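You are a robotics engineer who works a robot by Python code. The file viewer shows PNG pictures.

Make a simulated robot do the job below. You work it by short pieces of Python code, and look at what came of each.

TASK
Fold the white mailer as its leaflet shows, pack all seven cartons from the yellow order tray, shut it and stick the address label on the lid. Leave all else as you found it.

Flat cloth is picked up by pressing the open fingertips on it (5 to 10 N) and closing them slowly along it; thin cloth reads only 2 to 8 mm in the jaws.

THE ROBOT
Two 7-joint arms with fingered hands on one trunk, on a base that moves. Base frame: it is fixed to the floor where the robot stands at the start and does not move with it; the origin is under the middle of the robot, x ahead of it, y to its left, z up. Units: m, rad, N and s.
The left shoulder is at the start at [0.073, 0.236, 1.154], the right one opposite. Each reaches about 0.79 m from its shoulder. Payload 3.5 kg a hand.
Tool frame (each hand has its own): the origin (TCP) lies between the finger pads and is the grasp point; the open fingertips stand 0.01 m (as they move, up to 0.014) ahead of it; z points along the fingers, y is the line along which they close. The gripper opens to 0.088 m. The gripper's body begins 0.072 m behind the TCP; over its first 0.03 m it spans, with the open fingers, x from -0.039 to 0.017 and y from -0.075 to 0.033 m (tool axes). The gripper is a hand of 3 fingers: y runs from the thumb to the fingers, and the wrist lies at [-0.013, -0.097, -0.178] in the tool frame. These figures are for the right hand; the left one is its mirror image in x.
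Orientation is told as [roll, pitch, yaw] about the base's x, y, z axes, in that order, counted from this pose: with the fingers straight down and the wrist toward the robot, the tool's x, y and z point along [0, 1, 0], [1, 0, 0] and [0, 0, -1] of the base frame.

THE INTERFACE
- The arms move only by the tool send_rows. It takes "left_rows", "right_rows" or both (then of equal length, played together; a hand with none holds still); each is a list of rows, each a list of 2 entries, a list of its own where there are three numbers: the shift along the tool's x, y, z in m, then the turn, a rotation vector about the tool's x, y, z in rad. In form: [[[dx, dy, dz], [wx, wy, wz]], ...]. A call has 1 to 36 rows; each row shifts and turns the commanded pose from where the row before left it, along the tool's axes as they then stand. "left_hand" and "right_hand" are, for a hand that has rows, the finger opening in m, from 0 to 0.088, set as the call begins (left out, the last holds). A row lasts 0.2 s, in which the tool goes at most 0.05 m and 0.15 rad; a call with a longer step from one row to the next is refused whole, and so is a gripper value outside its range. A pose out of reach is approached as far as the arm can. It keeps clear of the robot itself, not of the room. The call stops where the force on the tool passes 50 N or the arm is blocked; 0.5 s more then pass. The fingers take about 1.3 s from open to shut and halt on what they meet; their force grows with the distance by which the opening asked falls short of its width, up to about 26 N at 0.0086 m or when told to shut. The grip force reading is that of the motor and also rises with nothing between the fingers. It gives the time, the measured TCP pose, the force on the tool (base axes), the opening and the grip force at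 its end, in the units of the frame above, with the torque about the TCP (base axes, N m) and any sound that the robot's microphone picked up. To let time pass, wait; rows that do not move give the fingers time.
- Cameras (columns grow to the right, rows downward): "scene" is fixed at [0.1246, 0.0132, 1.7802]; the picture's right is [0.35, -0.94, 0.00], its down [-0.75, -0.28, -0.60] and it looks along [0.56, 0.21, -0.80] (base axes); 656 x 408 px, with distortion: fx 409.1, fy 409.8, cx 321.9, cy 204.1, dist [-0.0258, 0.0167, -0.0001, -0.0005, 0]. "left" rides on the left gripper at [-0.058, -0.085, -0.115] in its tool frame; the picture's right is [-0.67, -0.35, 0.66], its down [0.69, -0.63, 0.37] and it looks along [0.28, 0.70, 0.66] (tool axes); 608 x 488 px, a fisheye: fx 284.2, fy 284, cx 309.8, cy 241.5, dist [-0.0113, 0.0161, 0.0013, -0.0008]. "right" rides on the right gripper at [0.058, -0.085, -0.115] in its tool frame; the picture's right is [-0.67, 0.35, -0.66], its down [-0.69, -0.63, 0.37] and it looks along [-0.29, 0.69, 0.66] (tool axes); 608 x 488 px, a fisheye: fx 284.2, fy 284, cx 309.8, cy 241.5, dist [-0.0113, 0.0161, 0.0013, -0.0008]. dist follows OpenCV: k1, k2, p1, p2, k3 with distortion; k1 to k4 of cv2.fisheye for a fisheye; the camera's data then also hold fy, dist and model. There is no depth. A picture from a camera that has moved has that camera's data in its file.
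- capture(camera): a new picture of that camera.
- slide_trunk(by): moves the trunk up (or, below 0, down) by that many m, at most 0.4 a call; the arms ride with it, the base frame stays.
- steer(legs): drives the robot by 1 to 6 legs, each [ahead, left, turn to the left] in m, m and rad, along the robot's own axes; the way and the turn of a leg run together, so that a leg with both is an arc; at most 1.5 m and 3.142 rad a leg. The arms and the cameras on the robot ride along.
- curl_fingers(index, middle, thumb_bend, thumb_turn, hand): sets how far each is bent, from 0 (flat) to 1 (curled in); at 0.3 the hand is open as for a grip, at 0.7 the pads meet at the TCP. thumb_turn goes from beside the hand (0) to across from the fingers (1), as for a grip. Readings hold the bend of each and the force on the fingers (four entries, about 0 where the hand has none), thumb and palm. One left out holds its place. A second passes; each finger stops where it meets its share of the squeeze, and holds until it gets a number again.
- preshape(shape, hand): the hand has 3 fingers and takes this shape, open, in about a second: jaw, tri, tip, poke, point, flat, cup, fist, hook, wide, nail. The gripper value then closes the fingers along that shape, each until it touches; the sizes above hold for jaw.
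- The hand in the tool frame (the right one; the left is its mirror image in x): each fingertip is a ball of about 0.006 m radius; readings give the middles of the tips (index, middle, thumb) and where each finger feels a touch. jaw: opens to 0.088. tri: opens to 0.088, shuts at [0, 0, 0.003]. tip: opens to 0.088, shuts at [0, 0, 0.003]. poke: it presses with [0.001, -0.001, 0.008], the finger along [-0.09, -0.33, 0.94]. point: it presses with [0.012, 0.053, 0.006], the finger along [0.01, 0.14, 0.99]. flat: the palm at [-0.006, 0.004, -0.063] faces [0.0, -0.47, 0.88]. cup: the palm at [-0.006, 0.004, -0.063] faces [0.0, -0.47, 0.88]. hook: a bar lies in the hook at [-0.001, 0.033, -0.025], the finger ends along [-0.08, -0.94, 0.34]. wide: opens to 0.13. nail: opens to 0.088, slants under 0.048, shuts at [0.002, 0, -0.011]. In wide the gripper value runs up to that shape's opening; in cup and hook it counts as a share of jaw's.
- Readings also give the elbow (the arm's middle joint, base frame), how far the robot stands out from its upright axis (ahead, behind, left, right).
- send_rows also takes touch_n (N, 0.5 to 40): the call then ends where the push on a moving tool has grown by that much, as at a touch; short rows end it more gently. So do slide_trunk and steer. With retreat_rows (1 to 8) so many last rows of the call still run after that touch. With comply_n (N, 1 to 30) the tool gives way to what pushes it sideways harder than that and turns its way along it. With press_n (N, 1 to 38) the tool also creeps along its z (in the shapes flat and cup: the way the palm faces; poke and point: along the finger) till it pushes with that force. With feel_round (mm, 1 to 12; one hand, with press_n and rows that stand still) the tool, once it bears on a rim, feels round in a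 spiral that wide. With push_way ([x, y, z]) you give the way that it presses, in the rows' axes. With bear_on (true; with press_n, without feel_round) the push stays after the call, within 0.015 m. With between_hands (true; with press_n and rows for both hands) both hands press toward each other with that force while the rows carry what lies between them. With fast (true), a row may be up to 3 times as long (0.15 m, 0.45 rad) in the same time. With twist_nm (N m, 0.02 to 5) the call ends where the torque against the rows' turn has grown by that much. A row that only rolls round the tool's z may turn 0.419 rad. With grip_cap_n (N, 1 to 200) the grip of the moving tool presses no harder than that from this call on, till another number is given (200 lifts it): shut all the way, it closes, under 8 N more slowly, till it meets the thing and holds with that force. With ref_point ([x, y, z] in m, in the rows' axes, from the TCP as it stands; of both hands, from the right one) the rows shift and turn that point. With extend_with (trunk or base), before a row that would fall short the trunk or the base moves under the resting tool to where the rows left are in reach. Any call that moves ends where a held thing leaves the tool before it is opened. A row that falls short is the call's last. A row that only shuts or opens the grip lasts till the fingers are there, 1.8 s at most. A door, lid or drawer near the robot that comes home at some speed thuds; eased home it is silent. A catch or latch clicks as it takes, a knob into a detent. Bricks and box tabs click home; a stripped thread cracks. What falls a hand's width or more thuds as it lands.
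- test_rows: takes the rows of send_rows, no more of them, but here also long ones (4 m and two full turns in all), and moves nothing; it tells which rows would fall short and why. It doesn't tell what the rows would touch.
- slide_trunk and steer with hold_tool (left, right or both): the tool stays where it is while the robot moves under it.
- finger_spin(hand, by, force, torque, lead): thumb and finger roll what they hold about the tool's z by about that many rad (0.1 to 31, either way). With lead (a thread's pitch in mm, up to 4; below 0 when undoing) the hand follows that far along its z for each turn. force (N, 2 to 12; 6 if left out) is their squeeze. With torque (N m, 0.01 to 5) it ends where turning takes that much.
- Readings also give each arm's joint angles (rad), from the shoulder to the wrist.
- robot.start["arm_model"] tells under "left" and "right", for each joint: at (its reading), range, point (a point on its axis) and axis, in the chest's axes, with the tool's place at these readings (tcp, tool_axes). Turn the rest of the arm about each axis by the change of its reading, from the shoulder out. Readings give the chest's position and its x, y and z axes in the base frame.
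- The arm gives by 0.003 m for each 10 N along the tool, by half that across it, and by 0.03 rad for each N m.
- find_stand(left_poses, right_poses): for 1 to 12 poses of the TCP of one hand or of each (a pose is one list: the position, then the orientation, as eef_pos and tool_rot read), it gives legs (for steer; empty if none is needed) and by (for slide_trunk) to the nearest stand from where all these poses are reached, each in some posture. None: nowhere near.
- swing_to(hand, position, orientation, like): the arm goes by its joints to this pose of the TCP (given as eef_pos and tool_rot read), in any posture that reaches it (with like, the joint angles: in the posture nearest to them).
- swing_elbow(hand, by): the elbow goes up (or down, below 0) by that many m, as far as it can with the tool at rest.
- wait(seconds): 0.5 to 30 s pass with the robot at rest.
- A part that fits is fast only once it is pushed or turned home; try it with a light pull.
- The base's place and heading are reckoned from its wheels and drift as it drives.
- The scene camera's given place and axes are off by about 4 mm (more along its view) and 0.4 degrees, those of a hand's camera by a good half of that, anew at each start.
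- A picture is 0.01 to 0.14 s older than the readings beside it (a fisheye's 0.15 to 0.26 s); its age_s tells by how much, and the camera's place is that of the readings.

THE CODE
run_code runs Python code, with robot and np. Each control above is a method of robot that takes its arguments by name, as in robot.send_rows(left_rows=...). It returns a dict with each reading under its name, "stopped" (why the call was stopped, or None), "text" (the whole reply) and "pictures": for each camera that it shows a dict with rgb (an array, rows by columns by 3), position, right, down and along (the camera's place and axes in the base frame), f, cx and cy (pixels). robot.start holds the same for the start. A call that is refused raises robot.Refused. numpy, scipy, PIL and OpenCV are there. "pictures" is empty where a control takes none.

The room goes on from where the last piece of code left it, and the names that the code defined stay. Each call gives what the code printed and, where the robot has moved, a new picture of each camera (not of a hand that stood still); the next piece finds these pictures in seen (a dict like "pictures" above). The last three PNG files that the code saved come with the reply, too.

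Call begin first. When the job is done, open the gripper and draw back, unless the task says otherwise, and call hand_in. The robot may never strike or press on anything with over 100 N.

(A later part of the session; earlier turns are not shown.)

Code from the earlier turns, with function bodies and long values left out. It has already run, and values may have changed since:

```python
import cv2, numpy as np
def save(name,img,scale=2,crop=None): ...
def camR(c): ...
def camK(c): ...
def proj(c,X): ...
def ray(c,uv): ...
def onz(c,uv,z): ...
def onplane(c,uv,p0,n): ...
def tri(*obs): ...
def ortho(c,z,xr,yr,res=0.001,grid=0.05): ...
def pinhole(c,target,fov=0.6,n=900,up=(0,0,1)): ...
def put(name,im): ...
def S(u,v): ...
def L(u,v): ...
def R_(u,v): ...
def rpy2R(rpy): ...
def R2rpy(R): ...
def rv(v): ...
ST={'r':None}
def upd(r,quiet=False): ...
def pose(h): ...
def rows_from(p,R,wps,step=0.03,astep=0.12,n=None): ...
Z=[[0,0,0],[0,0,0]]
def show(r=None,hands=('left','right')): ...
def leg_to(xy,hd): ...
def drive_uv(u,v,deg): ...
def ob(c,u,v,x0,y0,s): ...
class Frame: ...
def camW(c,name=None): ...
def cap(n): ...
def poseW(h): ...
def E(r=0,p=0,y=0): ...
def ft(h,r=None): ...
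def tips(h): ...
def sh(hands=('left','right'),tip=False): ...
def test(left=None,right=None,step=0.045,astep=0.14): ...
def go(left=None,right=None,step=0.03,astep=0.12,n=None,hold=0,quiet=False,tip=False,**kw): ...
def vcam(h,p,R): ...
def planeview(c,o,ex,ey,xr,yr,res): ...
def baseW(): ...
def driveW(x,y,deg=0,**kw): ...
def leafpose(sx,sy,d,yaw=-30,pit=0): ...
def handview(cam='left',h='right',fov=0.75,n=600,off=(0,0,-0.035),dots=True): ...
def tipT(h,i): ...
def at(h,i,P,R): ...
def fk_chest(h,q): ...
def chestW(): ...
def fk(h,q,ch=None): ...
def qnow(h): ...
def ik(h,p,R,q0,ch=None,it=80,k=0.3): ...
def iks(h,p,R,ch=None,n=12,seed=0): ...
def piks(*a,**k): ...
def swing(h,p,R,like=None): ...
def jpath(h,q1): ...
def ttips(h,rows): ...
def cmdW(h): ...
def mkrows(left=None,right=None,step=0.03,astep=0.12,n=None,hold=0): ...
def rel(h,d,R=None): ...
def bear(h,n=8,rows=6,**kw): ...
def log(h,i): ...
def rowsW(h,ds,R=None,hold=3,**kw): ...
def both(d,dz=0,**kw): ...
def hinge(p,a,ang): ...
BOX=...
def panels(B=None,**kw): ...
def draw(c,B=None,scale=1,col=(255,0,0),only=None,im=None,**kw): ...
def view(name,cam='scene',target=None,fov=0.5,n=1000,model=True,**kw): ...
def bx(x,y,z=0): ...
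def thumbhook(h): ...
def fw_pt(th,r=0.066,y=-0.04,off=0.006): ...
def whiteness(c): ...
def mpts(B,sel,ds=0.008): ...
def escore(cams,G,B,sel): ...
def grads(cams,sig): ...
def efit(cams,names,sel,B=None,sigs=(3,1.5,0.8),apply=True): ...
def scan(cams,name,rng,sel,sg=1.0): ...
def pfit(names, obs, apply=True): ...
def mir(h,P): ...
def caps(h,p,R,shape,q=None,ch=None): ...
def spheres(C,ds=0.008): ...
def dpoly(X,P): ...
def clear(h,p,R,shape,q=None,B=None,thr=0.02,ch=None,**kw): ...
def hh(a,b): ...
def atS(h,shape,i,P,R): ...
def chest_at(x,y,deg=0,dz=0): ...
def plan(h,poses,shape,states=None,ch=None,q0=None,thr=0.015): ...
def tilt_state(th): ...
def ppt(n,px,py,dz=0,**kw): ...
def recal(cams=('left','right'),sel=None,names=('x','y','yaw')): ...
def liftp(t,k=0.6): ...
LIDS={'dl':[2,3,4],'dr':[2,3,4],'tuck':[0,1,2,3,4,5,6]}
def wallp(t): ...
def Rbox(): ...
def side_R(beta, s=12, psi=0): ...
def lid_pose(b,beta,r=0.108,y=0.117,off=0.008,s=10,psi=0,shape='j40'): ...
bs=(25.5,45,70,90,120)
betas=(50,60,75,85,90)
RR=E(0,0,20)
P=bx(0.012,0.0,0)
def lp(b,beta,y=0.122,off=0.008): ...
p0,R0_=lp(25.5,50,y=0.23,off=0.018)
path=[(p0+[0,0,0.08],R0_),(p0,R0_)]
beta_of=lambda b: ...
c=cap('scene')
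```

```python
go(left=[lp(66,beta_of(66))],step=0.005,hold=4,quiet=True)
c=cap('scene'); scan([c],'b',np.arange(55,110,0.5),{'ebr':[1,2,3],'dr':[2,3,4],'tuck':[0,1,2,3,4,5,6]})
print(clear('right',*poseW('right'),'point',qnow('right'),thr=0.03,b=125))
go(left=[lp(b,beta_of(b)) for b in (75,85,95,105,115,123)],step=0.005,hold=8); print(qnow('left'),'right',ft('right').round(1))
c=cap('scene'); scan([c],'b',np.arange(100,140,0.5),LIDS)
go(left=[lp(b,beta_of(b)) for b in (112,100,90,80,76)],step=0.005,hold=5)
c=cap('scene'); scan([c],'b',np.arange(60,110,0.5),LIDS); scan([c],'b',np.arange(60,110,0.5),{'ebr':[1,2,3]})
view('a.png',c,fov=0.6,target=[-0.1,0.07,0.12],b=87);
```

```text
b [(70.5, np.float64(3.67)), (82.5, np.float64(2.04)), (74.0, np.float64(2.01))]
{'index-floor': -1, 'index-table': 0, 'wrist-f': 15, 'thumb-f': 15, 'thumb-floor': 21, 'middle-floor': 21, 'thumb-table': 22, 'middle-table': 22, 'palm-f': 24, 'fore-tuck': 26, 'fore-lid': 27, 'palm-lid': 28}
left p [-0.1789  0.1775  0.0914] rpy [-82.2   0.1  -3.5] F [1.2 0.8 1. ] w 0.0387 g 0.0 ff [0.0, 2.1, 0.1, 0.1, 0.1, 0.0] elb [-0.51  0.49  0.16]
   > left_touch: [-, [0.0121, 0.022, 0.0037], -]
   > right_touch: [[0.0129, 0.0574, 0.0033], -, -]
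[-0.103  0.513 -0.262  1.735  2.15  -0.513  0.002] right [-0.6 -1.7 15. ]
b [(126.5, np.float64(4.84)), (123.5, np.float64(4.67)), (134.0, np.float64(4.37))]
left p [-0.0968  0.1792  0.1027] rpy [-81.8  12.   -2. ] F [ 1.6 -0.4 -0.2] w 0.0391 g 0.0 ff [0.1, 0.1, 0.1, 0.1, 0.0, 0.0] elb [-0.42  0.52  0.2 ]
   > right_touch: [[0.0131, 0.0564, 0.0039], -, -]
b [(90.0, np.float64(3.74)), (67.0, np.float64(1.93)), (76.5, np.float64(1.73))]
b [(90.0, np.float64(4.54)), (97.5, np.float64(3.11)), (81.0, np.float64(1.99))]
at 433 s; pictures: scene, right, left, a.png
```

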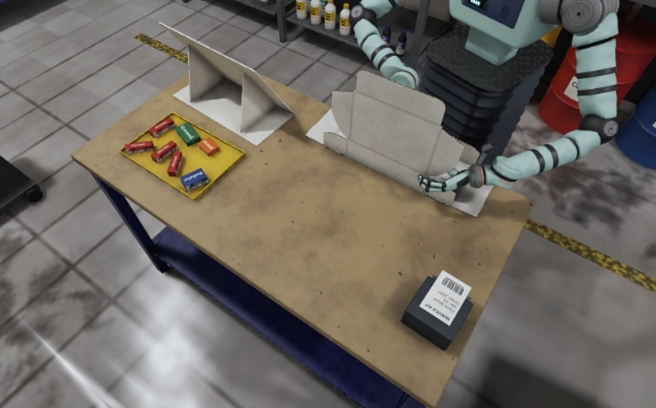

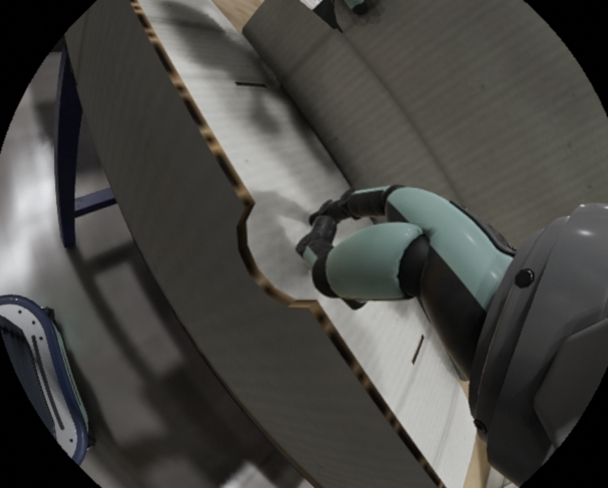

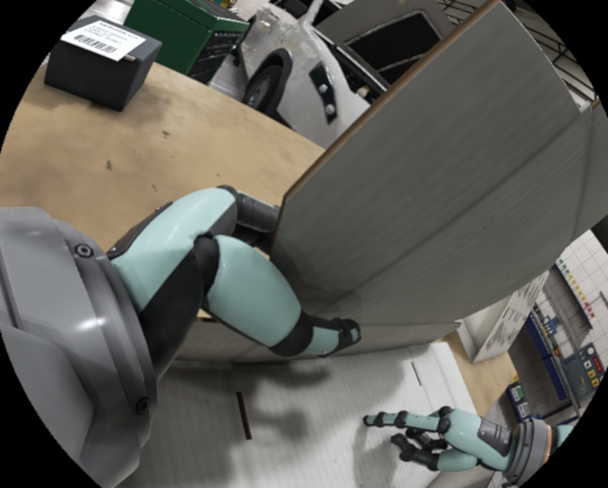

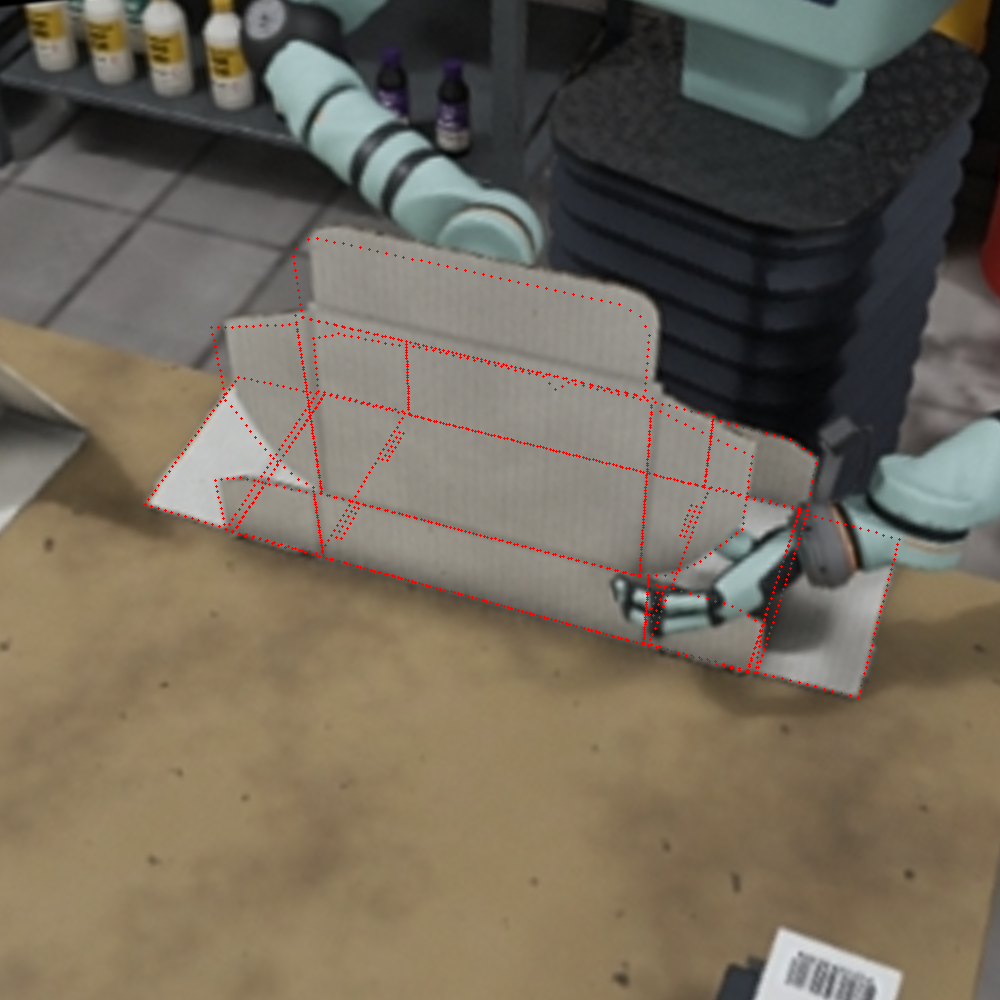

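```python
BOX.update(b=90)
def thumb_pose(b,beta=75):
    t=np.radians(b); r=0.10; off=-0.007
    P=bx(0.092+r*np.cos(t)+off*np.sin(t),0.122,0.001+r*np.sin(t)-off*np.cos(t)); R=side_R(beta,8,5)
    return at('left',2,P,R)
go(left=[thumb_pose(b) for b in (88,78,66)],step=0.005,hold=5)
c=cap('scene'); scan([c],'b',np.arange(50,100,0.5),{'ebr':[1,2,3],'dr':[2,3,4],'tuck':[0,1,2,3,4,5,6]})
go(left=[thumb_pose(b) for b in (78,90,99)],step=0.005,hold=5,quiet=True)
c=cap('scene'); scan([c],'b',np.arange(60,110,0.5),LIDS); scan([c],'b',np.arange(60,110,0.5),{'ebr':[1,2,3]})
```

```text
left p [-0.0435  0.1769  0.0894] rpy [-81.6  15.1  -1.6] F [-0.3  0.5  0. ] w 0.0376 g 0.1 ff [0.0, 0.0, 0.1, 0.0, 0.9, 0.0] elb [-0.38  0.48  0.2 ]
   > left_touch: [-, -, [-0.0113, -0.0183, -0.0558]]
   > right_touch: [[0.0126, 0.0561, 0.005], -, -]
b [(50.5, np.float64(4.62)), (64.0, np.float64(4.6)), (66.5, np.float64(3.17))]
b [(75.5, np.float64(2.9)), (74.0, np.float64(2.69)), (61.0, np.float64(1.84))]
b [(75.5, np.float64(5.0)), (63.5, np.float64(2.03)), (103.0, np.float64(1.62))]
at 441 s; pictures: scene, left
```

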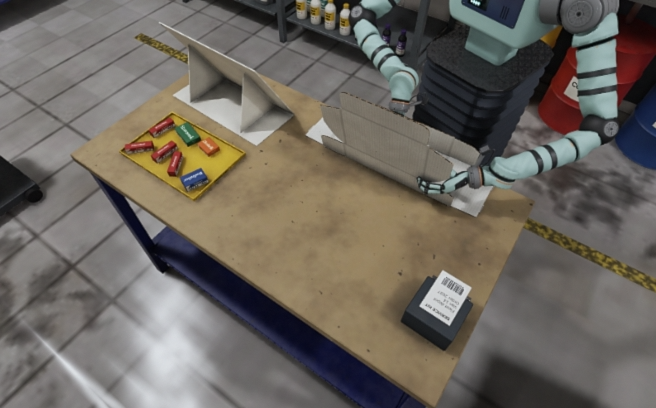

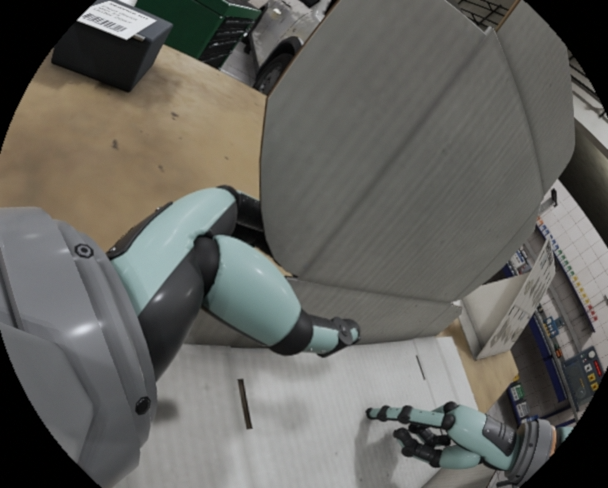

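```python
for top in (116,119,121,123):
    go(left=[lp(b,beta_of(b)) for b in (80,90,100,110,top)],step=0.005,hold=8,quiet=True)
    go(left=[lp(b,beta_of(b)) for b in (108,98,88,78,76)],step=0.005,hold=6,quiet=True)
    c=cap('scene'); BOX['b']=85; print(top,end=' '); res=efit([c],['b'],{'ebr':[1,2,3],'dr':[2,3,4],'dl':[3,4],'tuck':[0,1,2,3,4,5,6]},sigs=(4,2,1))
    if BOX['b']>86: break
view('a.png',c,fov=0.6,target=[-0.1,0.07,0.12]);
```

```text
116 {'b': 87.4375} score 3.73
at 451 s; pictures: scene, right, left, a.png
```

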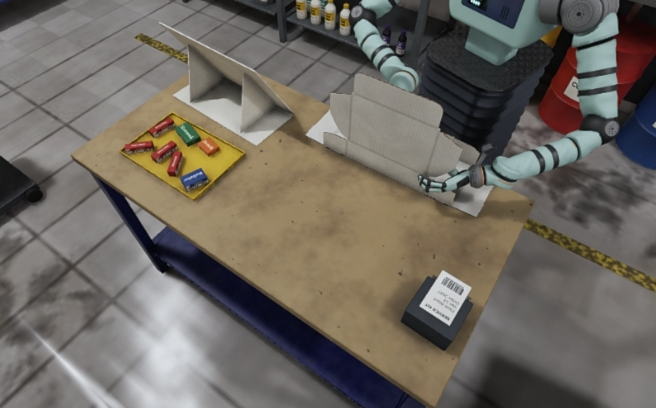

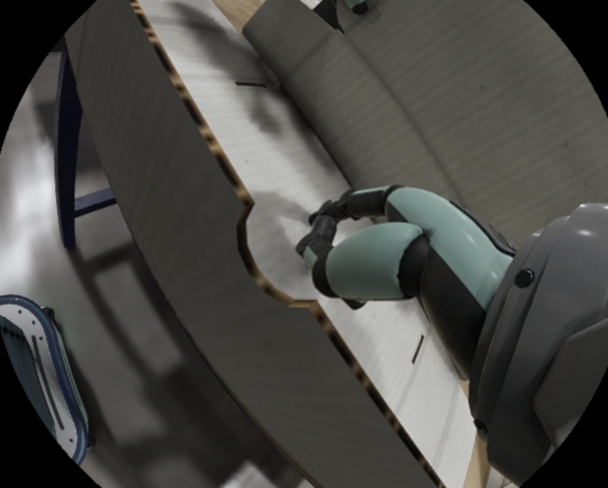

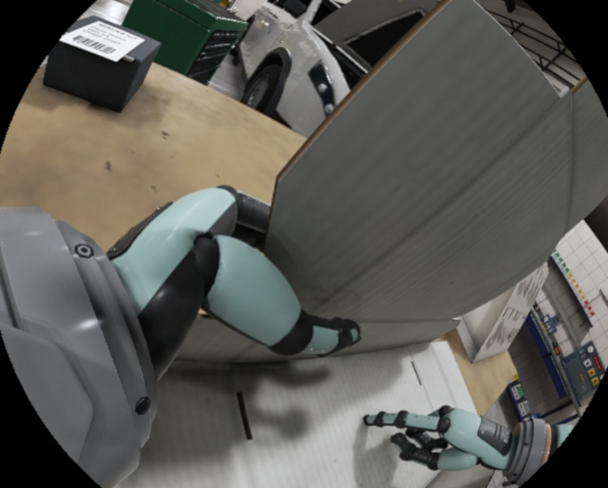

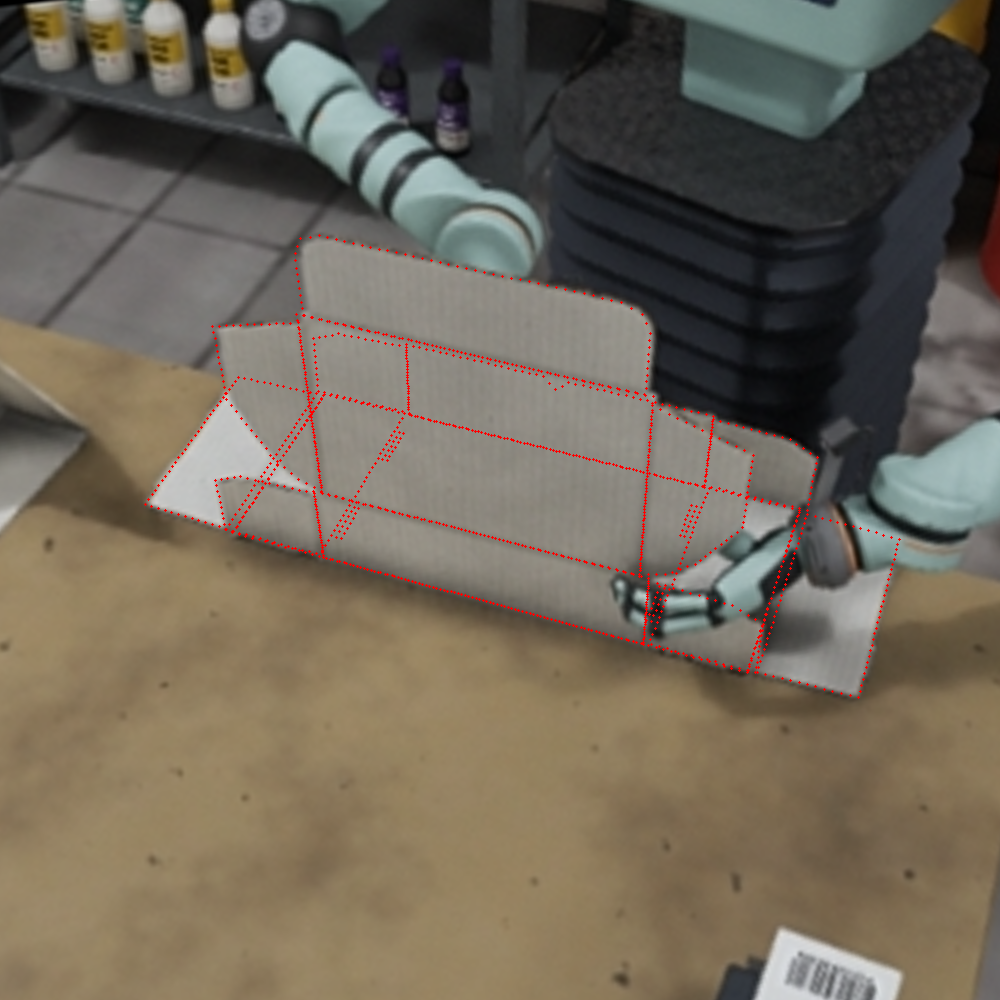

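```python
p,R=lp(78,beta_of(78),y=0.26)
go(left=[lp(78,beta_of(78)),(p+[0,0,0.015],R),(p+[0,0.02,0.08],R)],step=0.015,quiet=True)
upd(robot.preshape(shape='point',hand='left')); upd(robot.wait(seconds=2))
def ear_pt(name,psi,r=0.068,z=0.042,off=0.0065):
    sx=-1 if name[1]=='f' else 1; s=1 if name[2]=='l' else -1
    return ppt(name,sx*(0.092+z),s*(0.135+r),-off,**{name:psi})
psis=(-8,0,30,60,90,120)
for name,R in (('ebl',E(0,8,-85)),('efl',E(0,8,-60))):
    ps=[atS('left','point',0,ear_pt(name,a),R) for a in psis]
    qs=plan('left',ps,'point',[{name:max(a,0)} for a in psis])
    print([hh(('left',*p,'point',q),('right',*poseW('right'),'point',qnow('right')))[2] for p,q in zip(ps,qs)])
sh(); print(qnow('left'))
```

```text
left 0 q [ 0.5  0.8 -0.4  1.4  1.8 -1.6 -0.6] err 0.000 m 1.08 {'thumb-ebl': 6, 'index-ebl': 9}
left 1 q [ 0.5  0.8 -0.4  1.4  1.8 -1.5 -0.5] err 0.000 m 1.08 {'index-ebl': 0, 'thumb-ebl': 2}
left 2 q [ 0.4  0.9 -0.4  1.6  1.8 -1.5 -0.5] err 0.000 m 0.91 {'index-ebl': 0, 'thumb-ebl': 9}
left 3 q [ 0.4  0.9 -0.5  1.7  1.7 -1.4 -0.4] err 0.000 m 0.79 {'index-ebl': 0}
left 4 q [ 0.5  0.9 -0.6  1.8  1.6 -1.3 -0.3] err 0.000 m 0.74 {'index-ebl': 0}
left 5 q [ 0.6  0.9 -0.7  1.7  1.6 -1.3 -0.2] err 0.000 m 0.78 {'index-ebl': 0, 'wrist-dl': 10, 'middle-ebl': 12}
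[206, 204, 188, 161, 128, 95]
left 0 q [-0.2  1.1 -0.5  2.4  1.  -1.2  0.4] err 0.000 m 0.13 {'index-efl': 8, 'middle-efl': 9}
left 1 q [-0.1  1.2 -0.5  2.4  1.  -1.1  0.4] err 0.000 m 0.15 {'index-efl': -1, 'middle-efl': 8, 'thumb-efl': 15}
left 2 q [ 0.   1.2 -0.6  2.3  1.1 -1.1  0.4] err 0.000 m 0.24 {'index-efl': 0, 'middle-efl': 15}
left 3 q [ 0.2  1.1 -0.6  2.2  1.2 -1.1  0.4] err 0.000 m 0.31 {'index-efl': 0}
left 4 q [ 0.3  1.  -0.7  2.2  1.2 -1.2  0.5] err 0.000 m 0.36 {'index-efl': 0}
left 5 q [ 0.4  0.9 -0.8  2.1  1.1 -1.3  0.6] err 0.000 m 0.37 {'index-efl': 0, 'thumb-efl': 10}
[183, 186, 190, 164, 130, 96]
left p [-0.1025  0.3361  0.1838] rpy [-81.9  10.8  -2.2] F [-0.5 -0.8  0.3] w 0.0805 g 0.0 ff [0.0, 0.1, 0.0, 0.0, 0.0, 0.0] elb [-0.46  0.59  0.26]
right p [-0.2229  0.0273  0.0046] rpy [ 0.3 -1.7 19.8] F [-1.5 -1.2 14.9] w 0.0806 g 0.0 ff [15.2, 0.0, 0.0, 0.0, 0.0, 0.0] elb [-0.46 -0.26  0.24]
   > right_touch: [[0.0129, 0.057, 0.0039], -, -]
[-0.063  0.988 -0.063  1.67   2.492 -0.735  0.393]
at 459 s; pictures: scene, left
```

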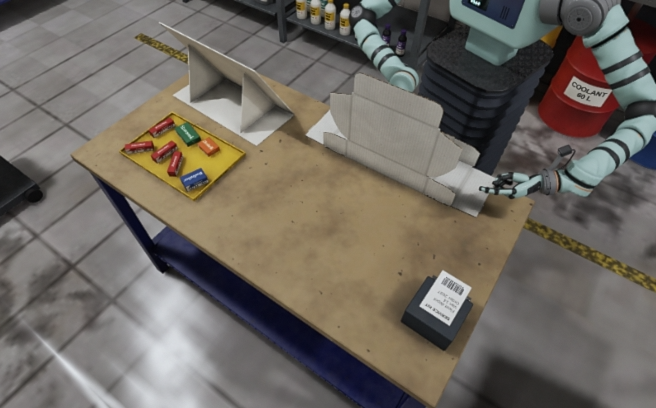

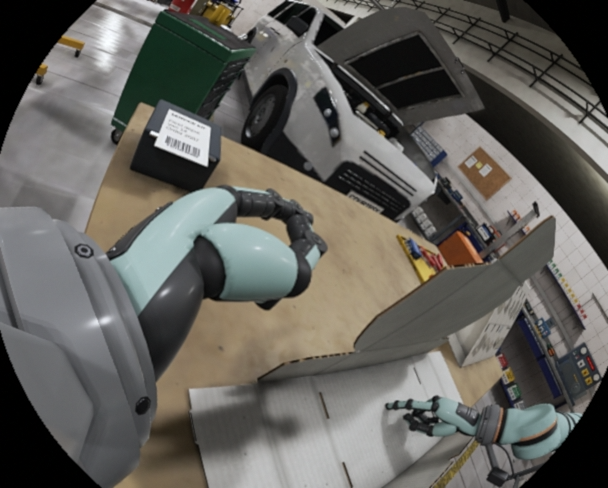

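```python
RL=E(0,6,-85)
def ep(h,name,a,R,r=0.072,z=0.042,dz=0): return at(h,0,ear_pt(name,a,r,z)+[0,0,dz],R)
path=[at('left',0,bx(0.09,0.29,0.13),RL),at('left',0,bx(0.115,0.27,0.05),RL),ep('left','ebl',-10,RL)]
test(left=path+[ep('left','ebl',a,RL) for a in (0,30,60,90,120)])
go(left=path,hold=1,quiet=True)
go(left=[ep('left','ebl',a,RL) for a in (0,15,30,45,60)],step=0.007,hold=3,quiet=True); log('left',0)
go(left=[ep('left','ebl',a,RL) for a in (75,90,105,118)],step=0.007,hold=8,quiet=True); log('left',0)
view('b.png','right',fov=1.2,target=bx(0.04,0.12,0.04),ebl=118);
go(left=[ep('left','ebl',a,RL) for a in (105,90,75,60,50)],step=0.008,hold=4,quiet=True); log('left',0)
scan([cap('left')],'ebl',np.arange(50,120,1.),{'ebl':[0,1,2,3]}); scan([cap('right')],'ebl',np.arange(50,120,1.),{'ebl':[0,1,2,3]})
view('a.png','left',fov=1.2,target=bx(0.04,0.12,0.04),ebl=85);
```

```text
every row is in reach
tip [-0.1635  0.2278  0.0462] F [0.5 0.7 0. ] ff [0.7, 0.0, 0.1, 0.0, 0.1] touch-centre mm [-3.4 -5.5  1.2] [0.29, 1.0, 0.98, 0.87]
tip [-0.1684  0.158   0.0457] F [-0.2  0.5  0.1] ff [0.6, 0.1, 0.1, 0.0, 0.0] touch-centre mm [ 3.1 -6.7  1.8] [0.29, 1.0, 0.98, 0.87]
tip [-0.1539  0.2363  0.046 ] F [ 0.1 -0.3 -0.2] ff [0.1, 0.0, 0.1, 0.0, 0.0] touch-centre mm None [0.29, 1.0, 0.98, 0.87]
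ebl [(87.0, np.float64(3.18)), (107.0, np.float64(2.06)), (99.0, np.float64(1.7))]
ebl [(85.0, np.float64(2.68)), (79.0, np.float64(1.99)), (75.0, np.float64(1.86))]
at 477 s; pictures: scene, left, b.png, a.png
```

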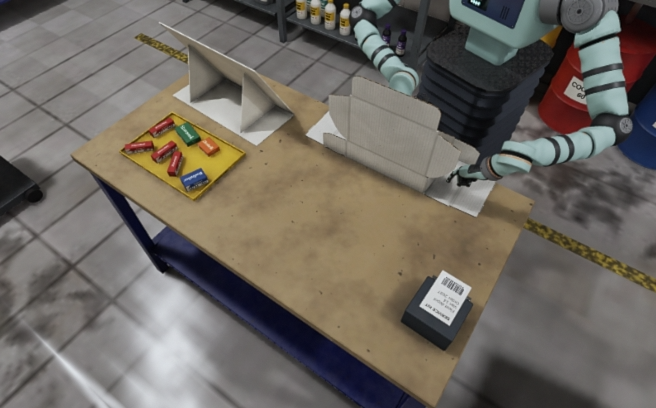

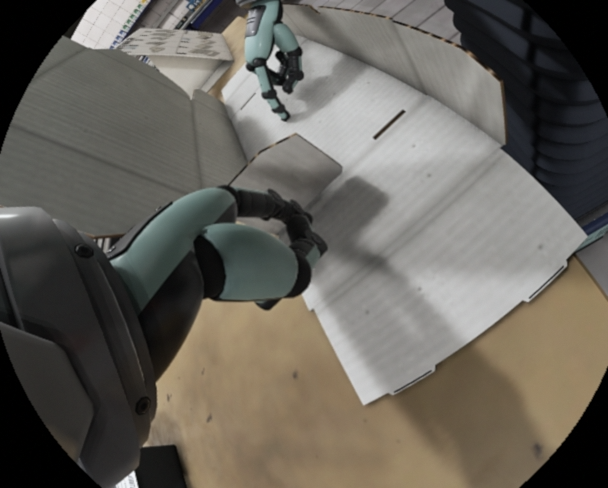

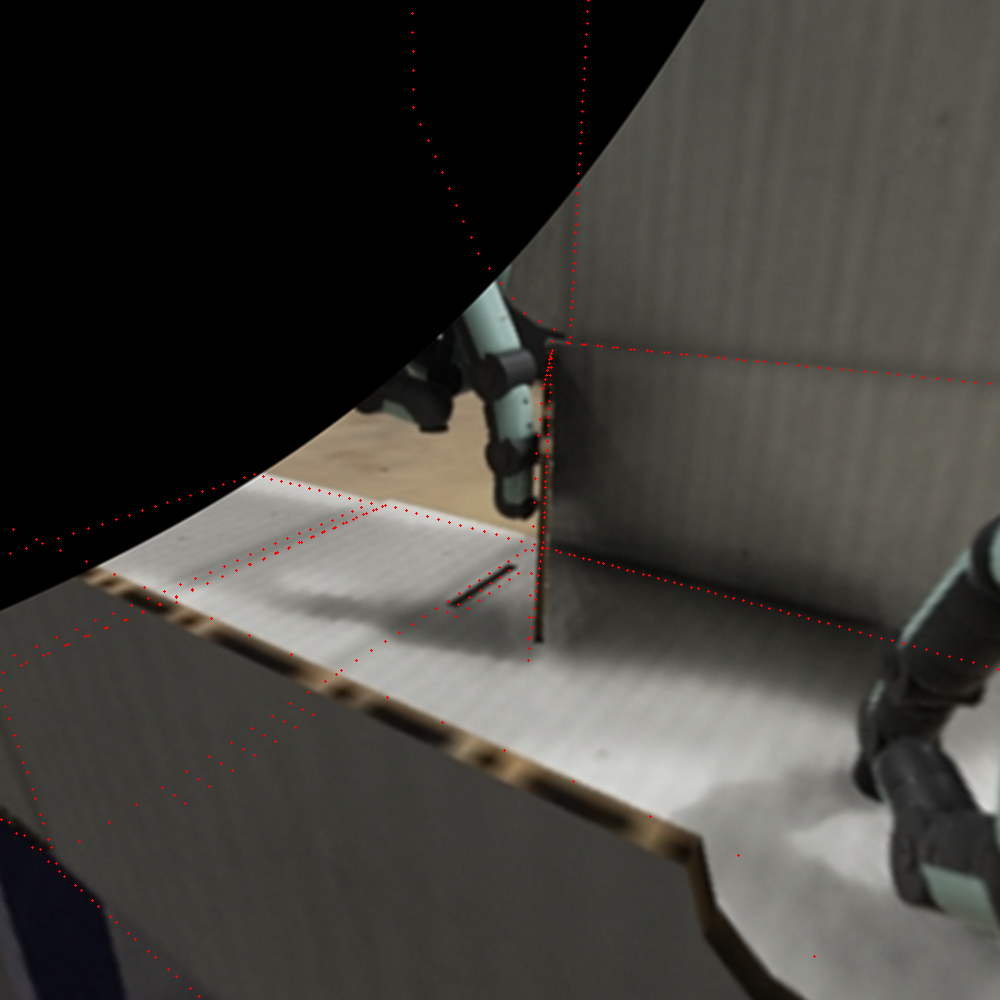

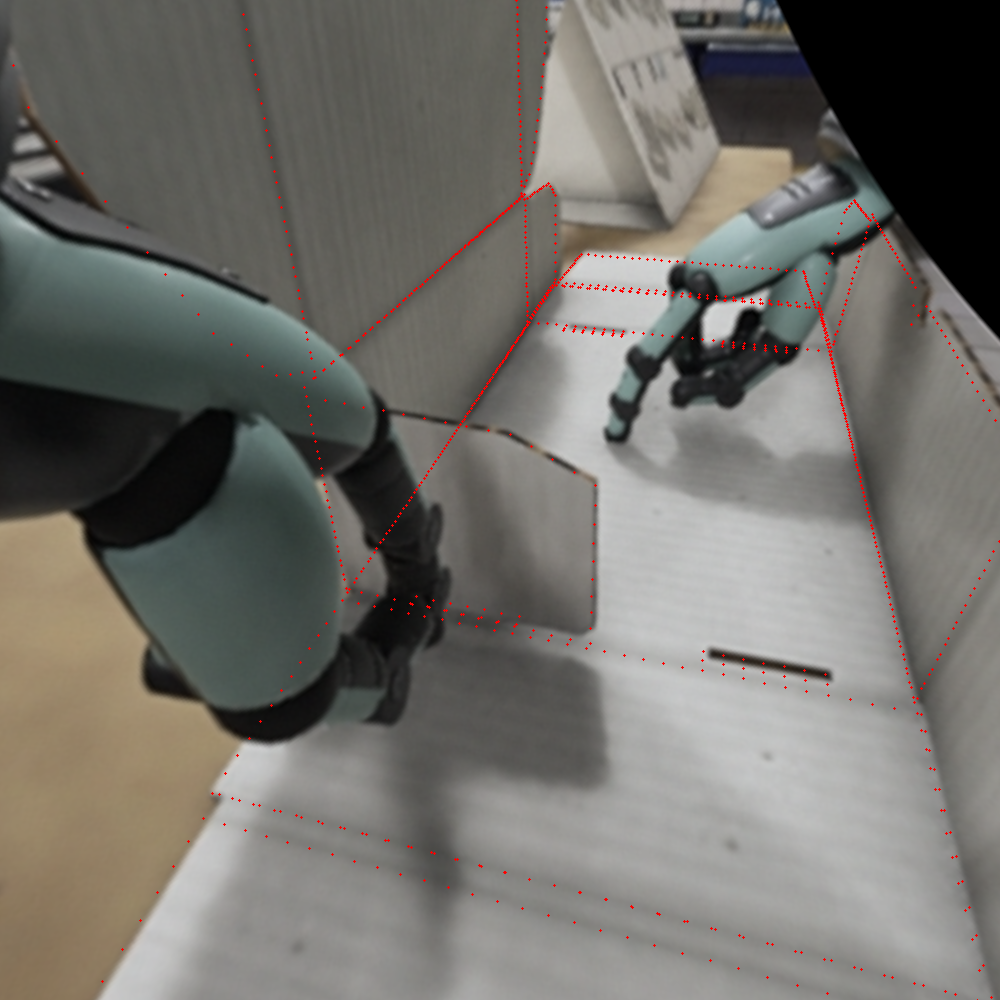

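```python
BOX['ebl']=86
RL2=E(0,6,-70)
path=[rel('left',[-0.01,0.02,0.07]),ep('left','efl',-14,RL2,dz=0.07),ep('left','efl',-14,RL2)]
t=test(left=path+[ep('left','efl',a,RL2) for a in (0,30,60,90,120)])
if 'every row' in t:
    go(left=path,hold=1,quiet=True); print(qnow('left'))
    go(left=[ep('left','efl',a,RL2) for a in (0,15,30,45,60,75,90,105,118)],step=0.007,hold=8,quiet=True); log('left',0)
    go(left=[ep('left','efl',a,RL2) for a in (105,90,75,60,50)],step=0.008,hold=2,quiet=True)
    go(left=[rel('left',[0.0,0.0,0.07]),at('left',0,bx(0.0,0.17,0.16),E(0,6,-70))],hold=3,quiet=True)
    c=cap('left'); scan([c],'efl',np.arange(50,120,1.),{'efl':[0,1,2,3]}); scan([c],'ebl',np.arange(50,120,1.),{'ebl':[0,1,2,3]})
    view('a.png',c,fov=1.3,target=bx(0.0,0.10,0.02),efl=85);
```

```text
every row is in reach
[-0.353  0.593 -0.077  2.346  1.33  -1.618 -0.108]
tip [-0.2245  0.1539  0.0443] F [0.2 0.8 0.1] ff [0.6, 0.1, 0.0, 0.1, 0.0] touch-centre mm [-2.4 -6.6  2.8] [0.29, 1.0, 0.98, 0.87]
efl [(86.0, np.float64(3.4)), (95.0, np.float64(1.54)), (97.0, np.float64(1.53))]
ebl [(84.0, np.float64(2.75)), (86.0, np.float64(2.52)), (97.0, np.float64(1.83))]
at 493 s; pictures: scene, right, left, a.png
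```

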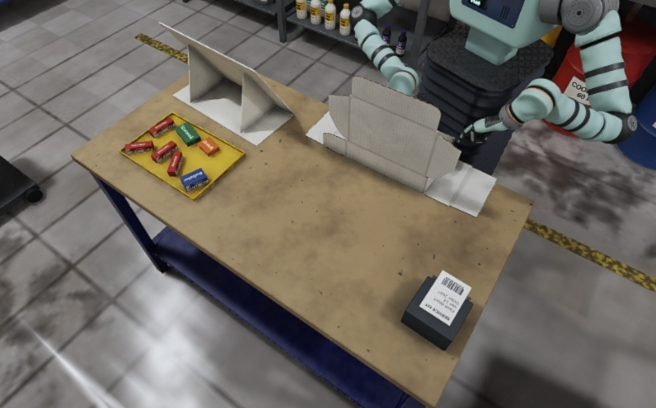

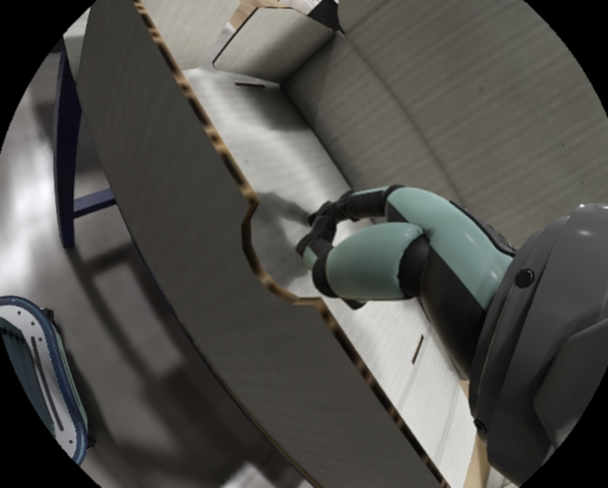

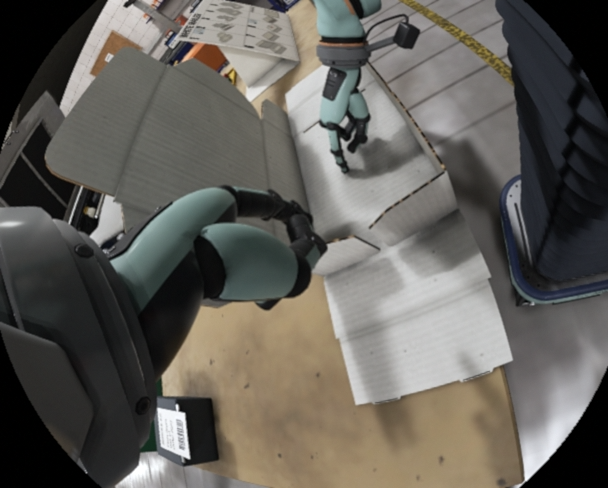

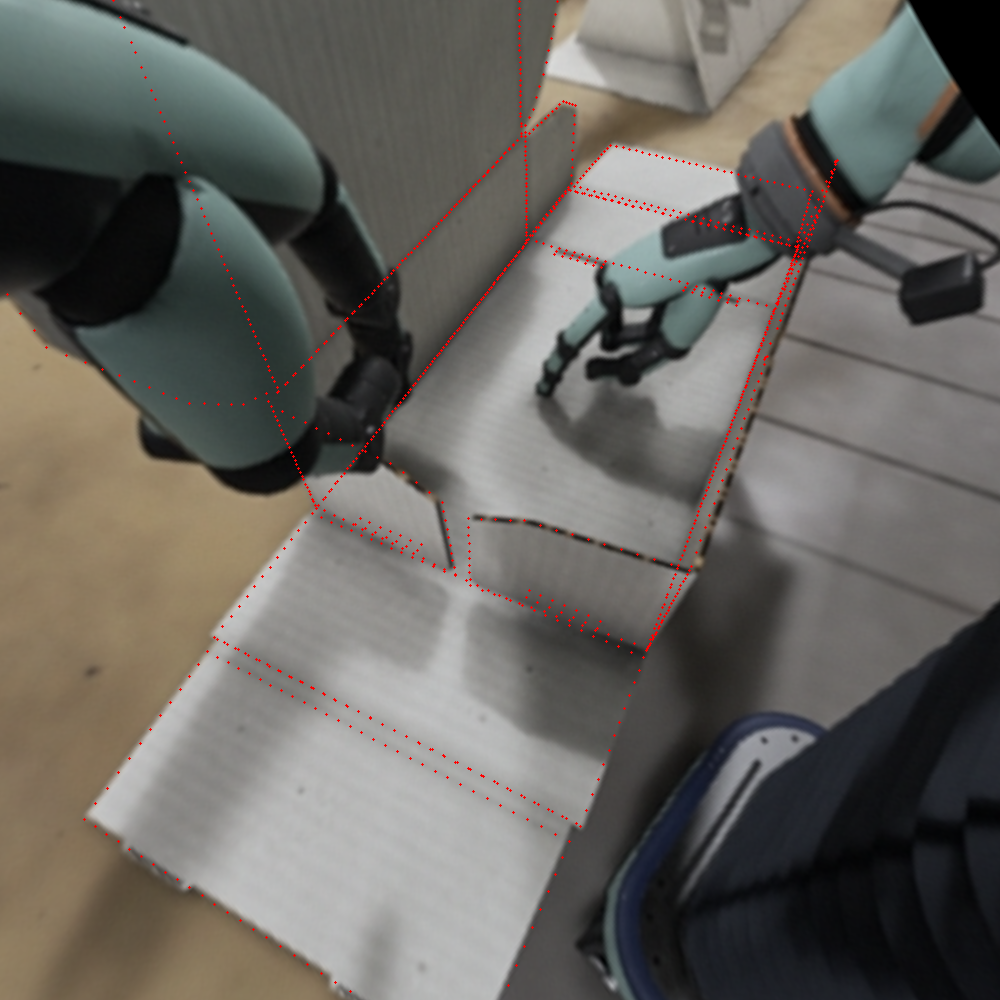

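```python
BOX.update(efl=86,ebl=85)
RL=E(0,0,0); RR=E(0,0,0)
pl_=bx(0.103,0.26,0); pr_=bx(0.103,-0.26,0)
go(right=[rel('right',[0,0,0.012]),rel('right',[-0.0,0,0.12])],quiet=True)
tl=[at('left',0,bx(0.0,0.27,0.12),E(0,0,-20)),at('left',0,pl_+[0,0,0.06],RL),at('left',0,pl_+[0,0,0.012],RL)]
tr=[at('right',0,bx(0.0,-0.27,0.12),E(0,0,5)),at('right',0,pr_+[0,0,0.06],RR),at('right',0,pr_+[0,0,0.012],RR)]
plan('left',tl,'point'); plan('right',tr,'point'); t=test(left=tl,right=tr)
```

```text
left 0 q [-0.3  0.8 -0.   2.5  1.  -1.5  0.9] err 0.000 m 0.05 {}
left 1 q [ 0.   0.7 -0.2  2.1  0.7 -1.6  1.2] err 0.000 m 0.43 {}
left 2 q [ 0.   0.6 -0.3  2.   0.6 -1.4  1.2] err 0.000 m 0.56 {'index-table': 6, 'index-il': 12}
right 0 q [ 0.7  1.2 -1.   2.   1.1 -1.   1. ] err 0.000 m 0.51 {}
right 1 q [ 0.8  0.8 -1.   1.5  1.  -1.   0.9] err 0.000 m 1.00 {}
right 2 q [ 0.7  0.8 -1.   1.4  0.9 -0.9  0.8] err 0.000 m 1.14 {'index-table': 6, 'index-ir': 11}
every row is in reach
at 495 s; pictures: scene, right
```

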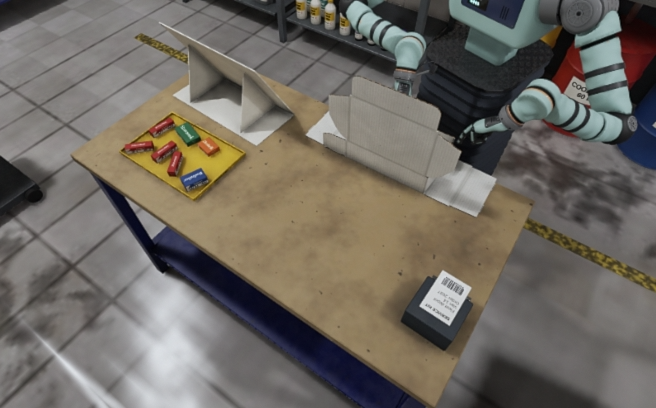

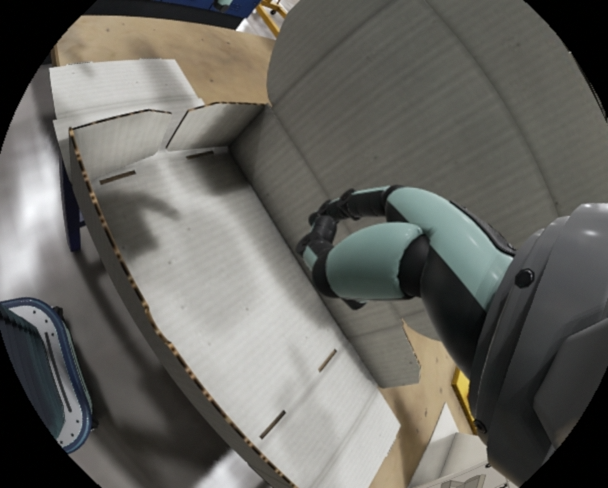

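```python
go(left=tl,right=tr,hold=2,quiet=True)
go(left=[at('left',0,pl_+[0,0,0.003],RL)],right=[at('right',0,pr_+[0,0,0.003],RR)],step=0.002,hold=3,quiet=True); log('left',0); log('right',0)
go(left=[at('left',0,[-0.119,pl_[1],0.003],RL)],right=[at('right',0,[-0.119,pr_[1],0.003],RR)],step=0.002,hold=3,quiet=True); log('left',0); log('right',0)
both([0.004,0,0],quiet=True); both([0,0,0.12],quiet=True)
go(left=[([-0.26,0.28,0.18],E(0,0,-20))],right=[([-0.24,-0.2,0.18],E(0,0,20))],quiet=True,hold=2)
BOX.update(x=-0.211,yaw=0)
SIDES={'il':[0,1,2],'ir':[0,1,2],'sl':[0,2],'sr':[0,2]}
SL={'slotl1':[0,2],'slotr1':[0,2],'slotl-1':[0,2],'slotr-1':[0,2]}
recal(('left','right'),{**SIDES,**SL}); efit([cap('scene')],['x','y','yaw'],{'il':[1,2],'ir':[1,2],'sl':[2],'b':[3]})
put('a.png',np.hstack([draw(cap('left'),scale=1.6),draw(cap('right'),scale=1.6)]))
```

```text
tip [-0.0958  0.3106  0.0058] F [0.  0.6 1. ] ff [1.1, 0.1, 0.0, 0.0, 0.0] touch-centre mm [ 0.1  0.1 -5.7] [0.29, 1.0, 0.98, 0.87]
tip [-0.0848 -0.2092  0.0045] F [-0.4  0.2  1. ] ff [1.0, 0.0, 0.0, 0.0, 0.0] touch-centre mm [-0.4 -0.1 -5.1] [0.29, 1.0, 0.98, 0.87]
tip [-0.1188  0.3095  0.0036] F [ 0.7 -0.   2.1] ff [2.3, 0.0, 0.0, 0.1, 0.1] touch-centre mm [ 0.1 -0.4 -3.7] [0.3, 1.0, 0.98, 0.87]
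tip [-0.1195 -0.2082  0.0046] F [0.7 0.2 1.9] ff [1.9, 0.0, 0.1, 0.0, 0.1] touch-centre mm [-0.6  0.2 -4.8] [0.29, 1.0, 0.98, 0.87]
left {'x': -0.2086, 'y': 0.0506, 'yaw': 0.0823} score 2.72
right {'x': -0.2117, 'y': 0.0539, 'yaw': 0.6042} score 3.21
{'x': -0.2108, 'y': 0.0502, 'yaw': 0.2792} score 5.07
at 508 s; pictures: scene, right, left, a.png
```

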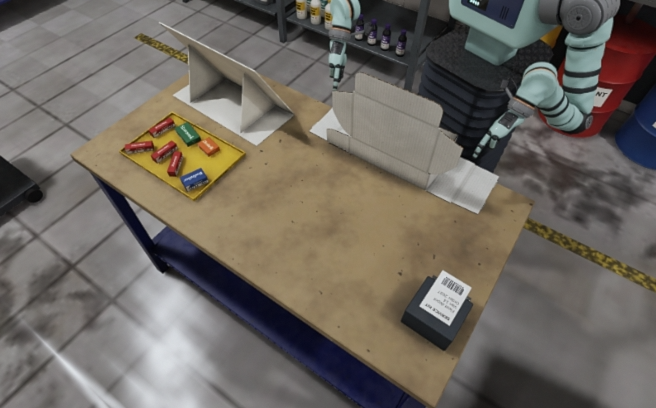

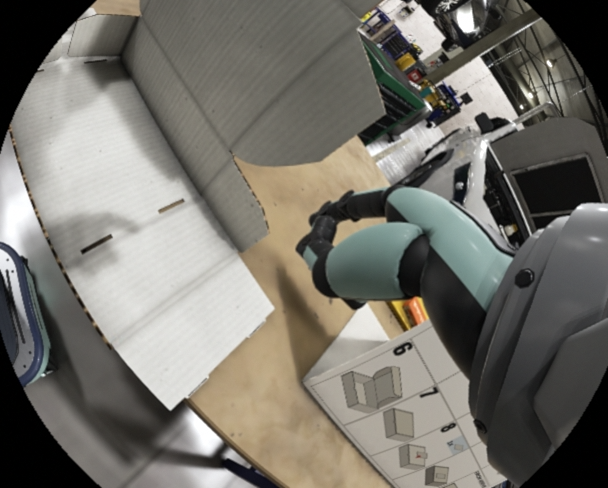

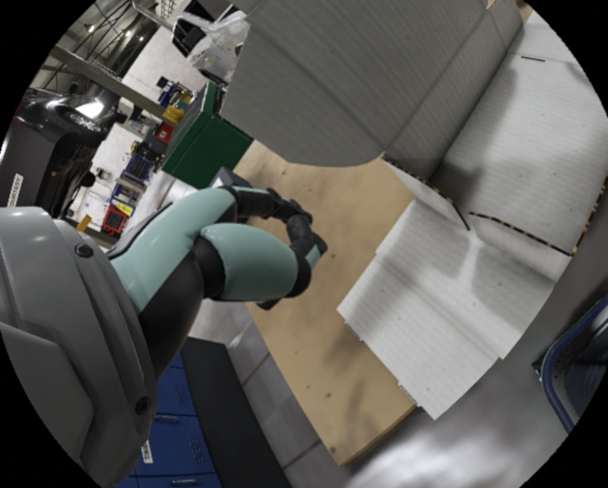

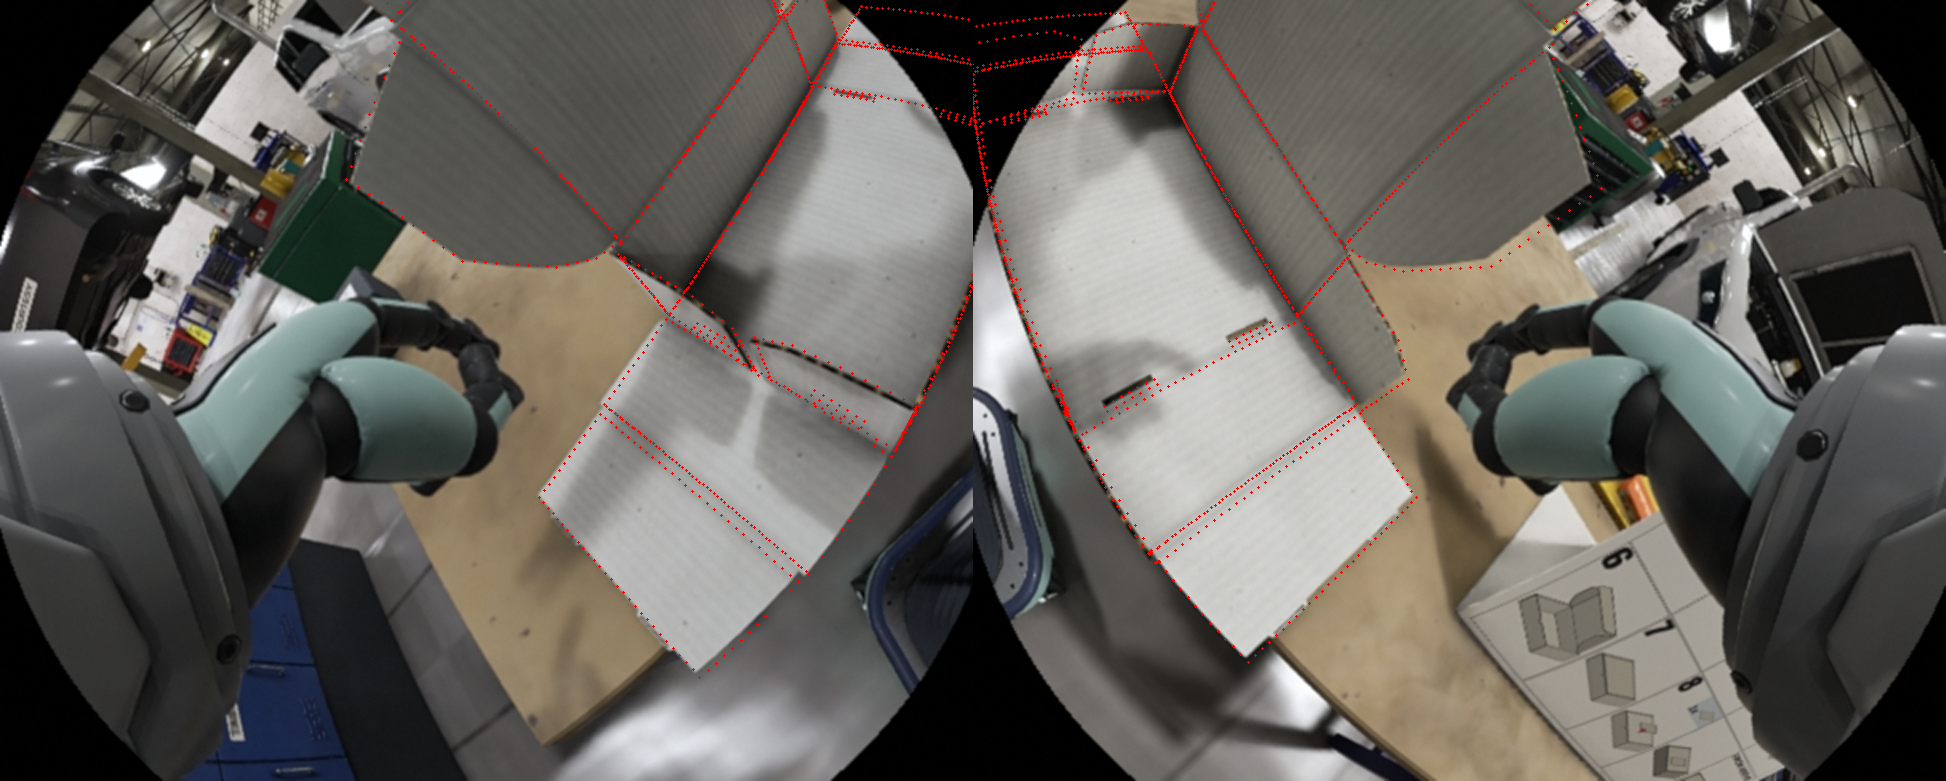

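```python
BOX.update(x=-0.2105,y=0.051,yaw=0.3)
go(left=[([-0.25,0.22,0.19],E(0,0,-20))],right=[([-0.24,-0.17,0.19],E(0,0,35))],quiet=True)
driveW(-0.655,-0.02,14,hold_tool='both'); sh(); print(qnow('left'),qnow('right'))
recal(('left','right'),{**SIDES,**SL})
hl=atS('left','point',0,bx(0.012,0.0,0.008),E(0,0,-20)); ql=plan('left',[hl],'point')
for name,R in (('ebr',E(0,6,70)),('efr',E(0,6,70))):
    ps=[atS('right','point',0,ear_pt(name,a,0.072),R) for a in psis]
    qs=plan('right',ps,'point',[{name:max(a,0)} for a in psis],thr=0.03)
    print([hh(('right',*p,'point',q),('left',*hl,'point',ql[0]))[2] for p,q in zip(ps,qs)])
```

```text
base [-0.654 -0.022 13.542]
left p [-0.2224  0.2921  0.1585] rpy [ -0.1   0.6 -12.3] F [ 0.1 -0.2  0.6] w 0.0806 g 0.1 ff [0.1, 0.0, 0.0, 0.0, 0.0, 0.0] elb [-0.56  0.35  0.19]
right p [-0.2285 -0.1938  0.1768] rpy [ 0.2 -0.2 21.9] F [ 0.8 -0.4  0.5] w 0.0002 g 0.1 ff [0.0, 0.0, 0.0, 0.0, 0.1, 0.1] elb [-0.41 -0.5   0.43]
[ 0.468  0.391 -0.096  1.88   1.173 -1.902  0.571] [ 0.703  1.532 -0.976  2.426  1.016 -1.183  1.541]
left {'x': -0.2091, 'y': 0.0487, 'yaw': 0.2623} score 2.76
right {'x': -0.2096, 'y': 0.0527, 'yaw': 0.3479} score 3.46
left 0 q [ 0.5  0.3 -0.8  1.7  0.6 -1.3  0.7] err 0.000 m 0.67 {'index-floor': 1, 'index-table': 2, 'thumb-f': 13}
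right 0 q [ 0.7  1.  -0.9  1.4  1.9 -1.  -0.5] err 0.000 m 1.00 {'thumb-ebr': 2, 'index-ebr': 9, 'middle-ebr': 24}
right 1 q [ 0.6  1.  -0.7  1.4  1.8 -1.2 -0.4] err 0.000 m 1.08 {'index-ebr': 0, 'thumb-ebr': 4, 'middle-ebr': 18}
right 2 q [ 0.5  1.  -0.6  1.6  1.7 -1.2 -0.3] err 0.000 m 0.90 {'index-ebr': 0, 'thumb-ebr': 7, 'middle-ebr': 26}
right 3 q [ 0.4  1.  -0.6  1.8  1.6 -1.1 -0.1] err 0.000 m 0.76 {'index-ebr': 0, 'thumb-ebr': 15}
right 4 q [ 0.5  1.  -0.7  1.8  1.5 -1.1 -0. ] err 0.000 m 0.71 {'index-ebr': 0, 'thumb-ebr': 23}
right 5 q [ 0.6  0.9 -0.8  1.8  1.4 -1.2  0.1] err 0.000 m 0.75 {'index-ebr': 0, 'middle-ebr': 22, 'thumb-ebr': 26}
[217, 215, 197, 169, 134, 99]
right 0 q [ 0.5  1.5 -1.2  2.3  1.  -0.6  0.3] err 0.000 m 0.26 {'index-efr': 9, 'middle-efr': 10, 'thumb-efr': 22}
right 1 q [ 0.4  1.4 -1.1  2.2  1.1 -0.6  0.2] err 0.000 m 0.29 {'index-efr': -1, 'middle-efr': 11, 'thumb-efr': 13}
right 2 q [ 0.5  1.4 -1.1  2.1  1.3 -0.7  0.1] err 0.000 m 0.40 {'index-efr': 0, 'middle-efr': 16, 'thumb-efr': 21}
right 3 q [ 0.5  1.3 -1.   2.   1.4 -0.8  0.1] err 0.000 m 0.49 {'index-efr': 0, 'middle-efr': 24, 'thumb-efr': 25}
right 4 q [ 0.6  1.1 -1.   2.   1.4 -0.9  0.2] err 0.000 m 0.54 {'index-efr': 0, 'thumb-efr': 23}
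right 5 q [ 0.6  1.  -1.   2.   1.3 -1.   0.3] err 0.000 m 0.53 {'index-efr': 0, 'thumb-efr': 14}
[198, 202, 200, 172, 136, 100]
at 513 s; pictures: scene, right, left
```

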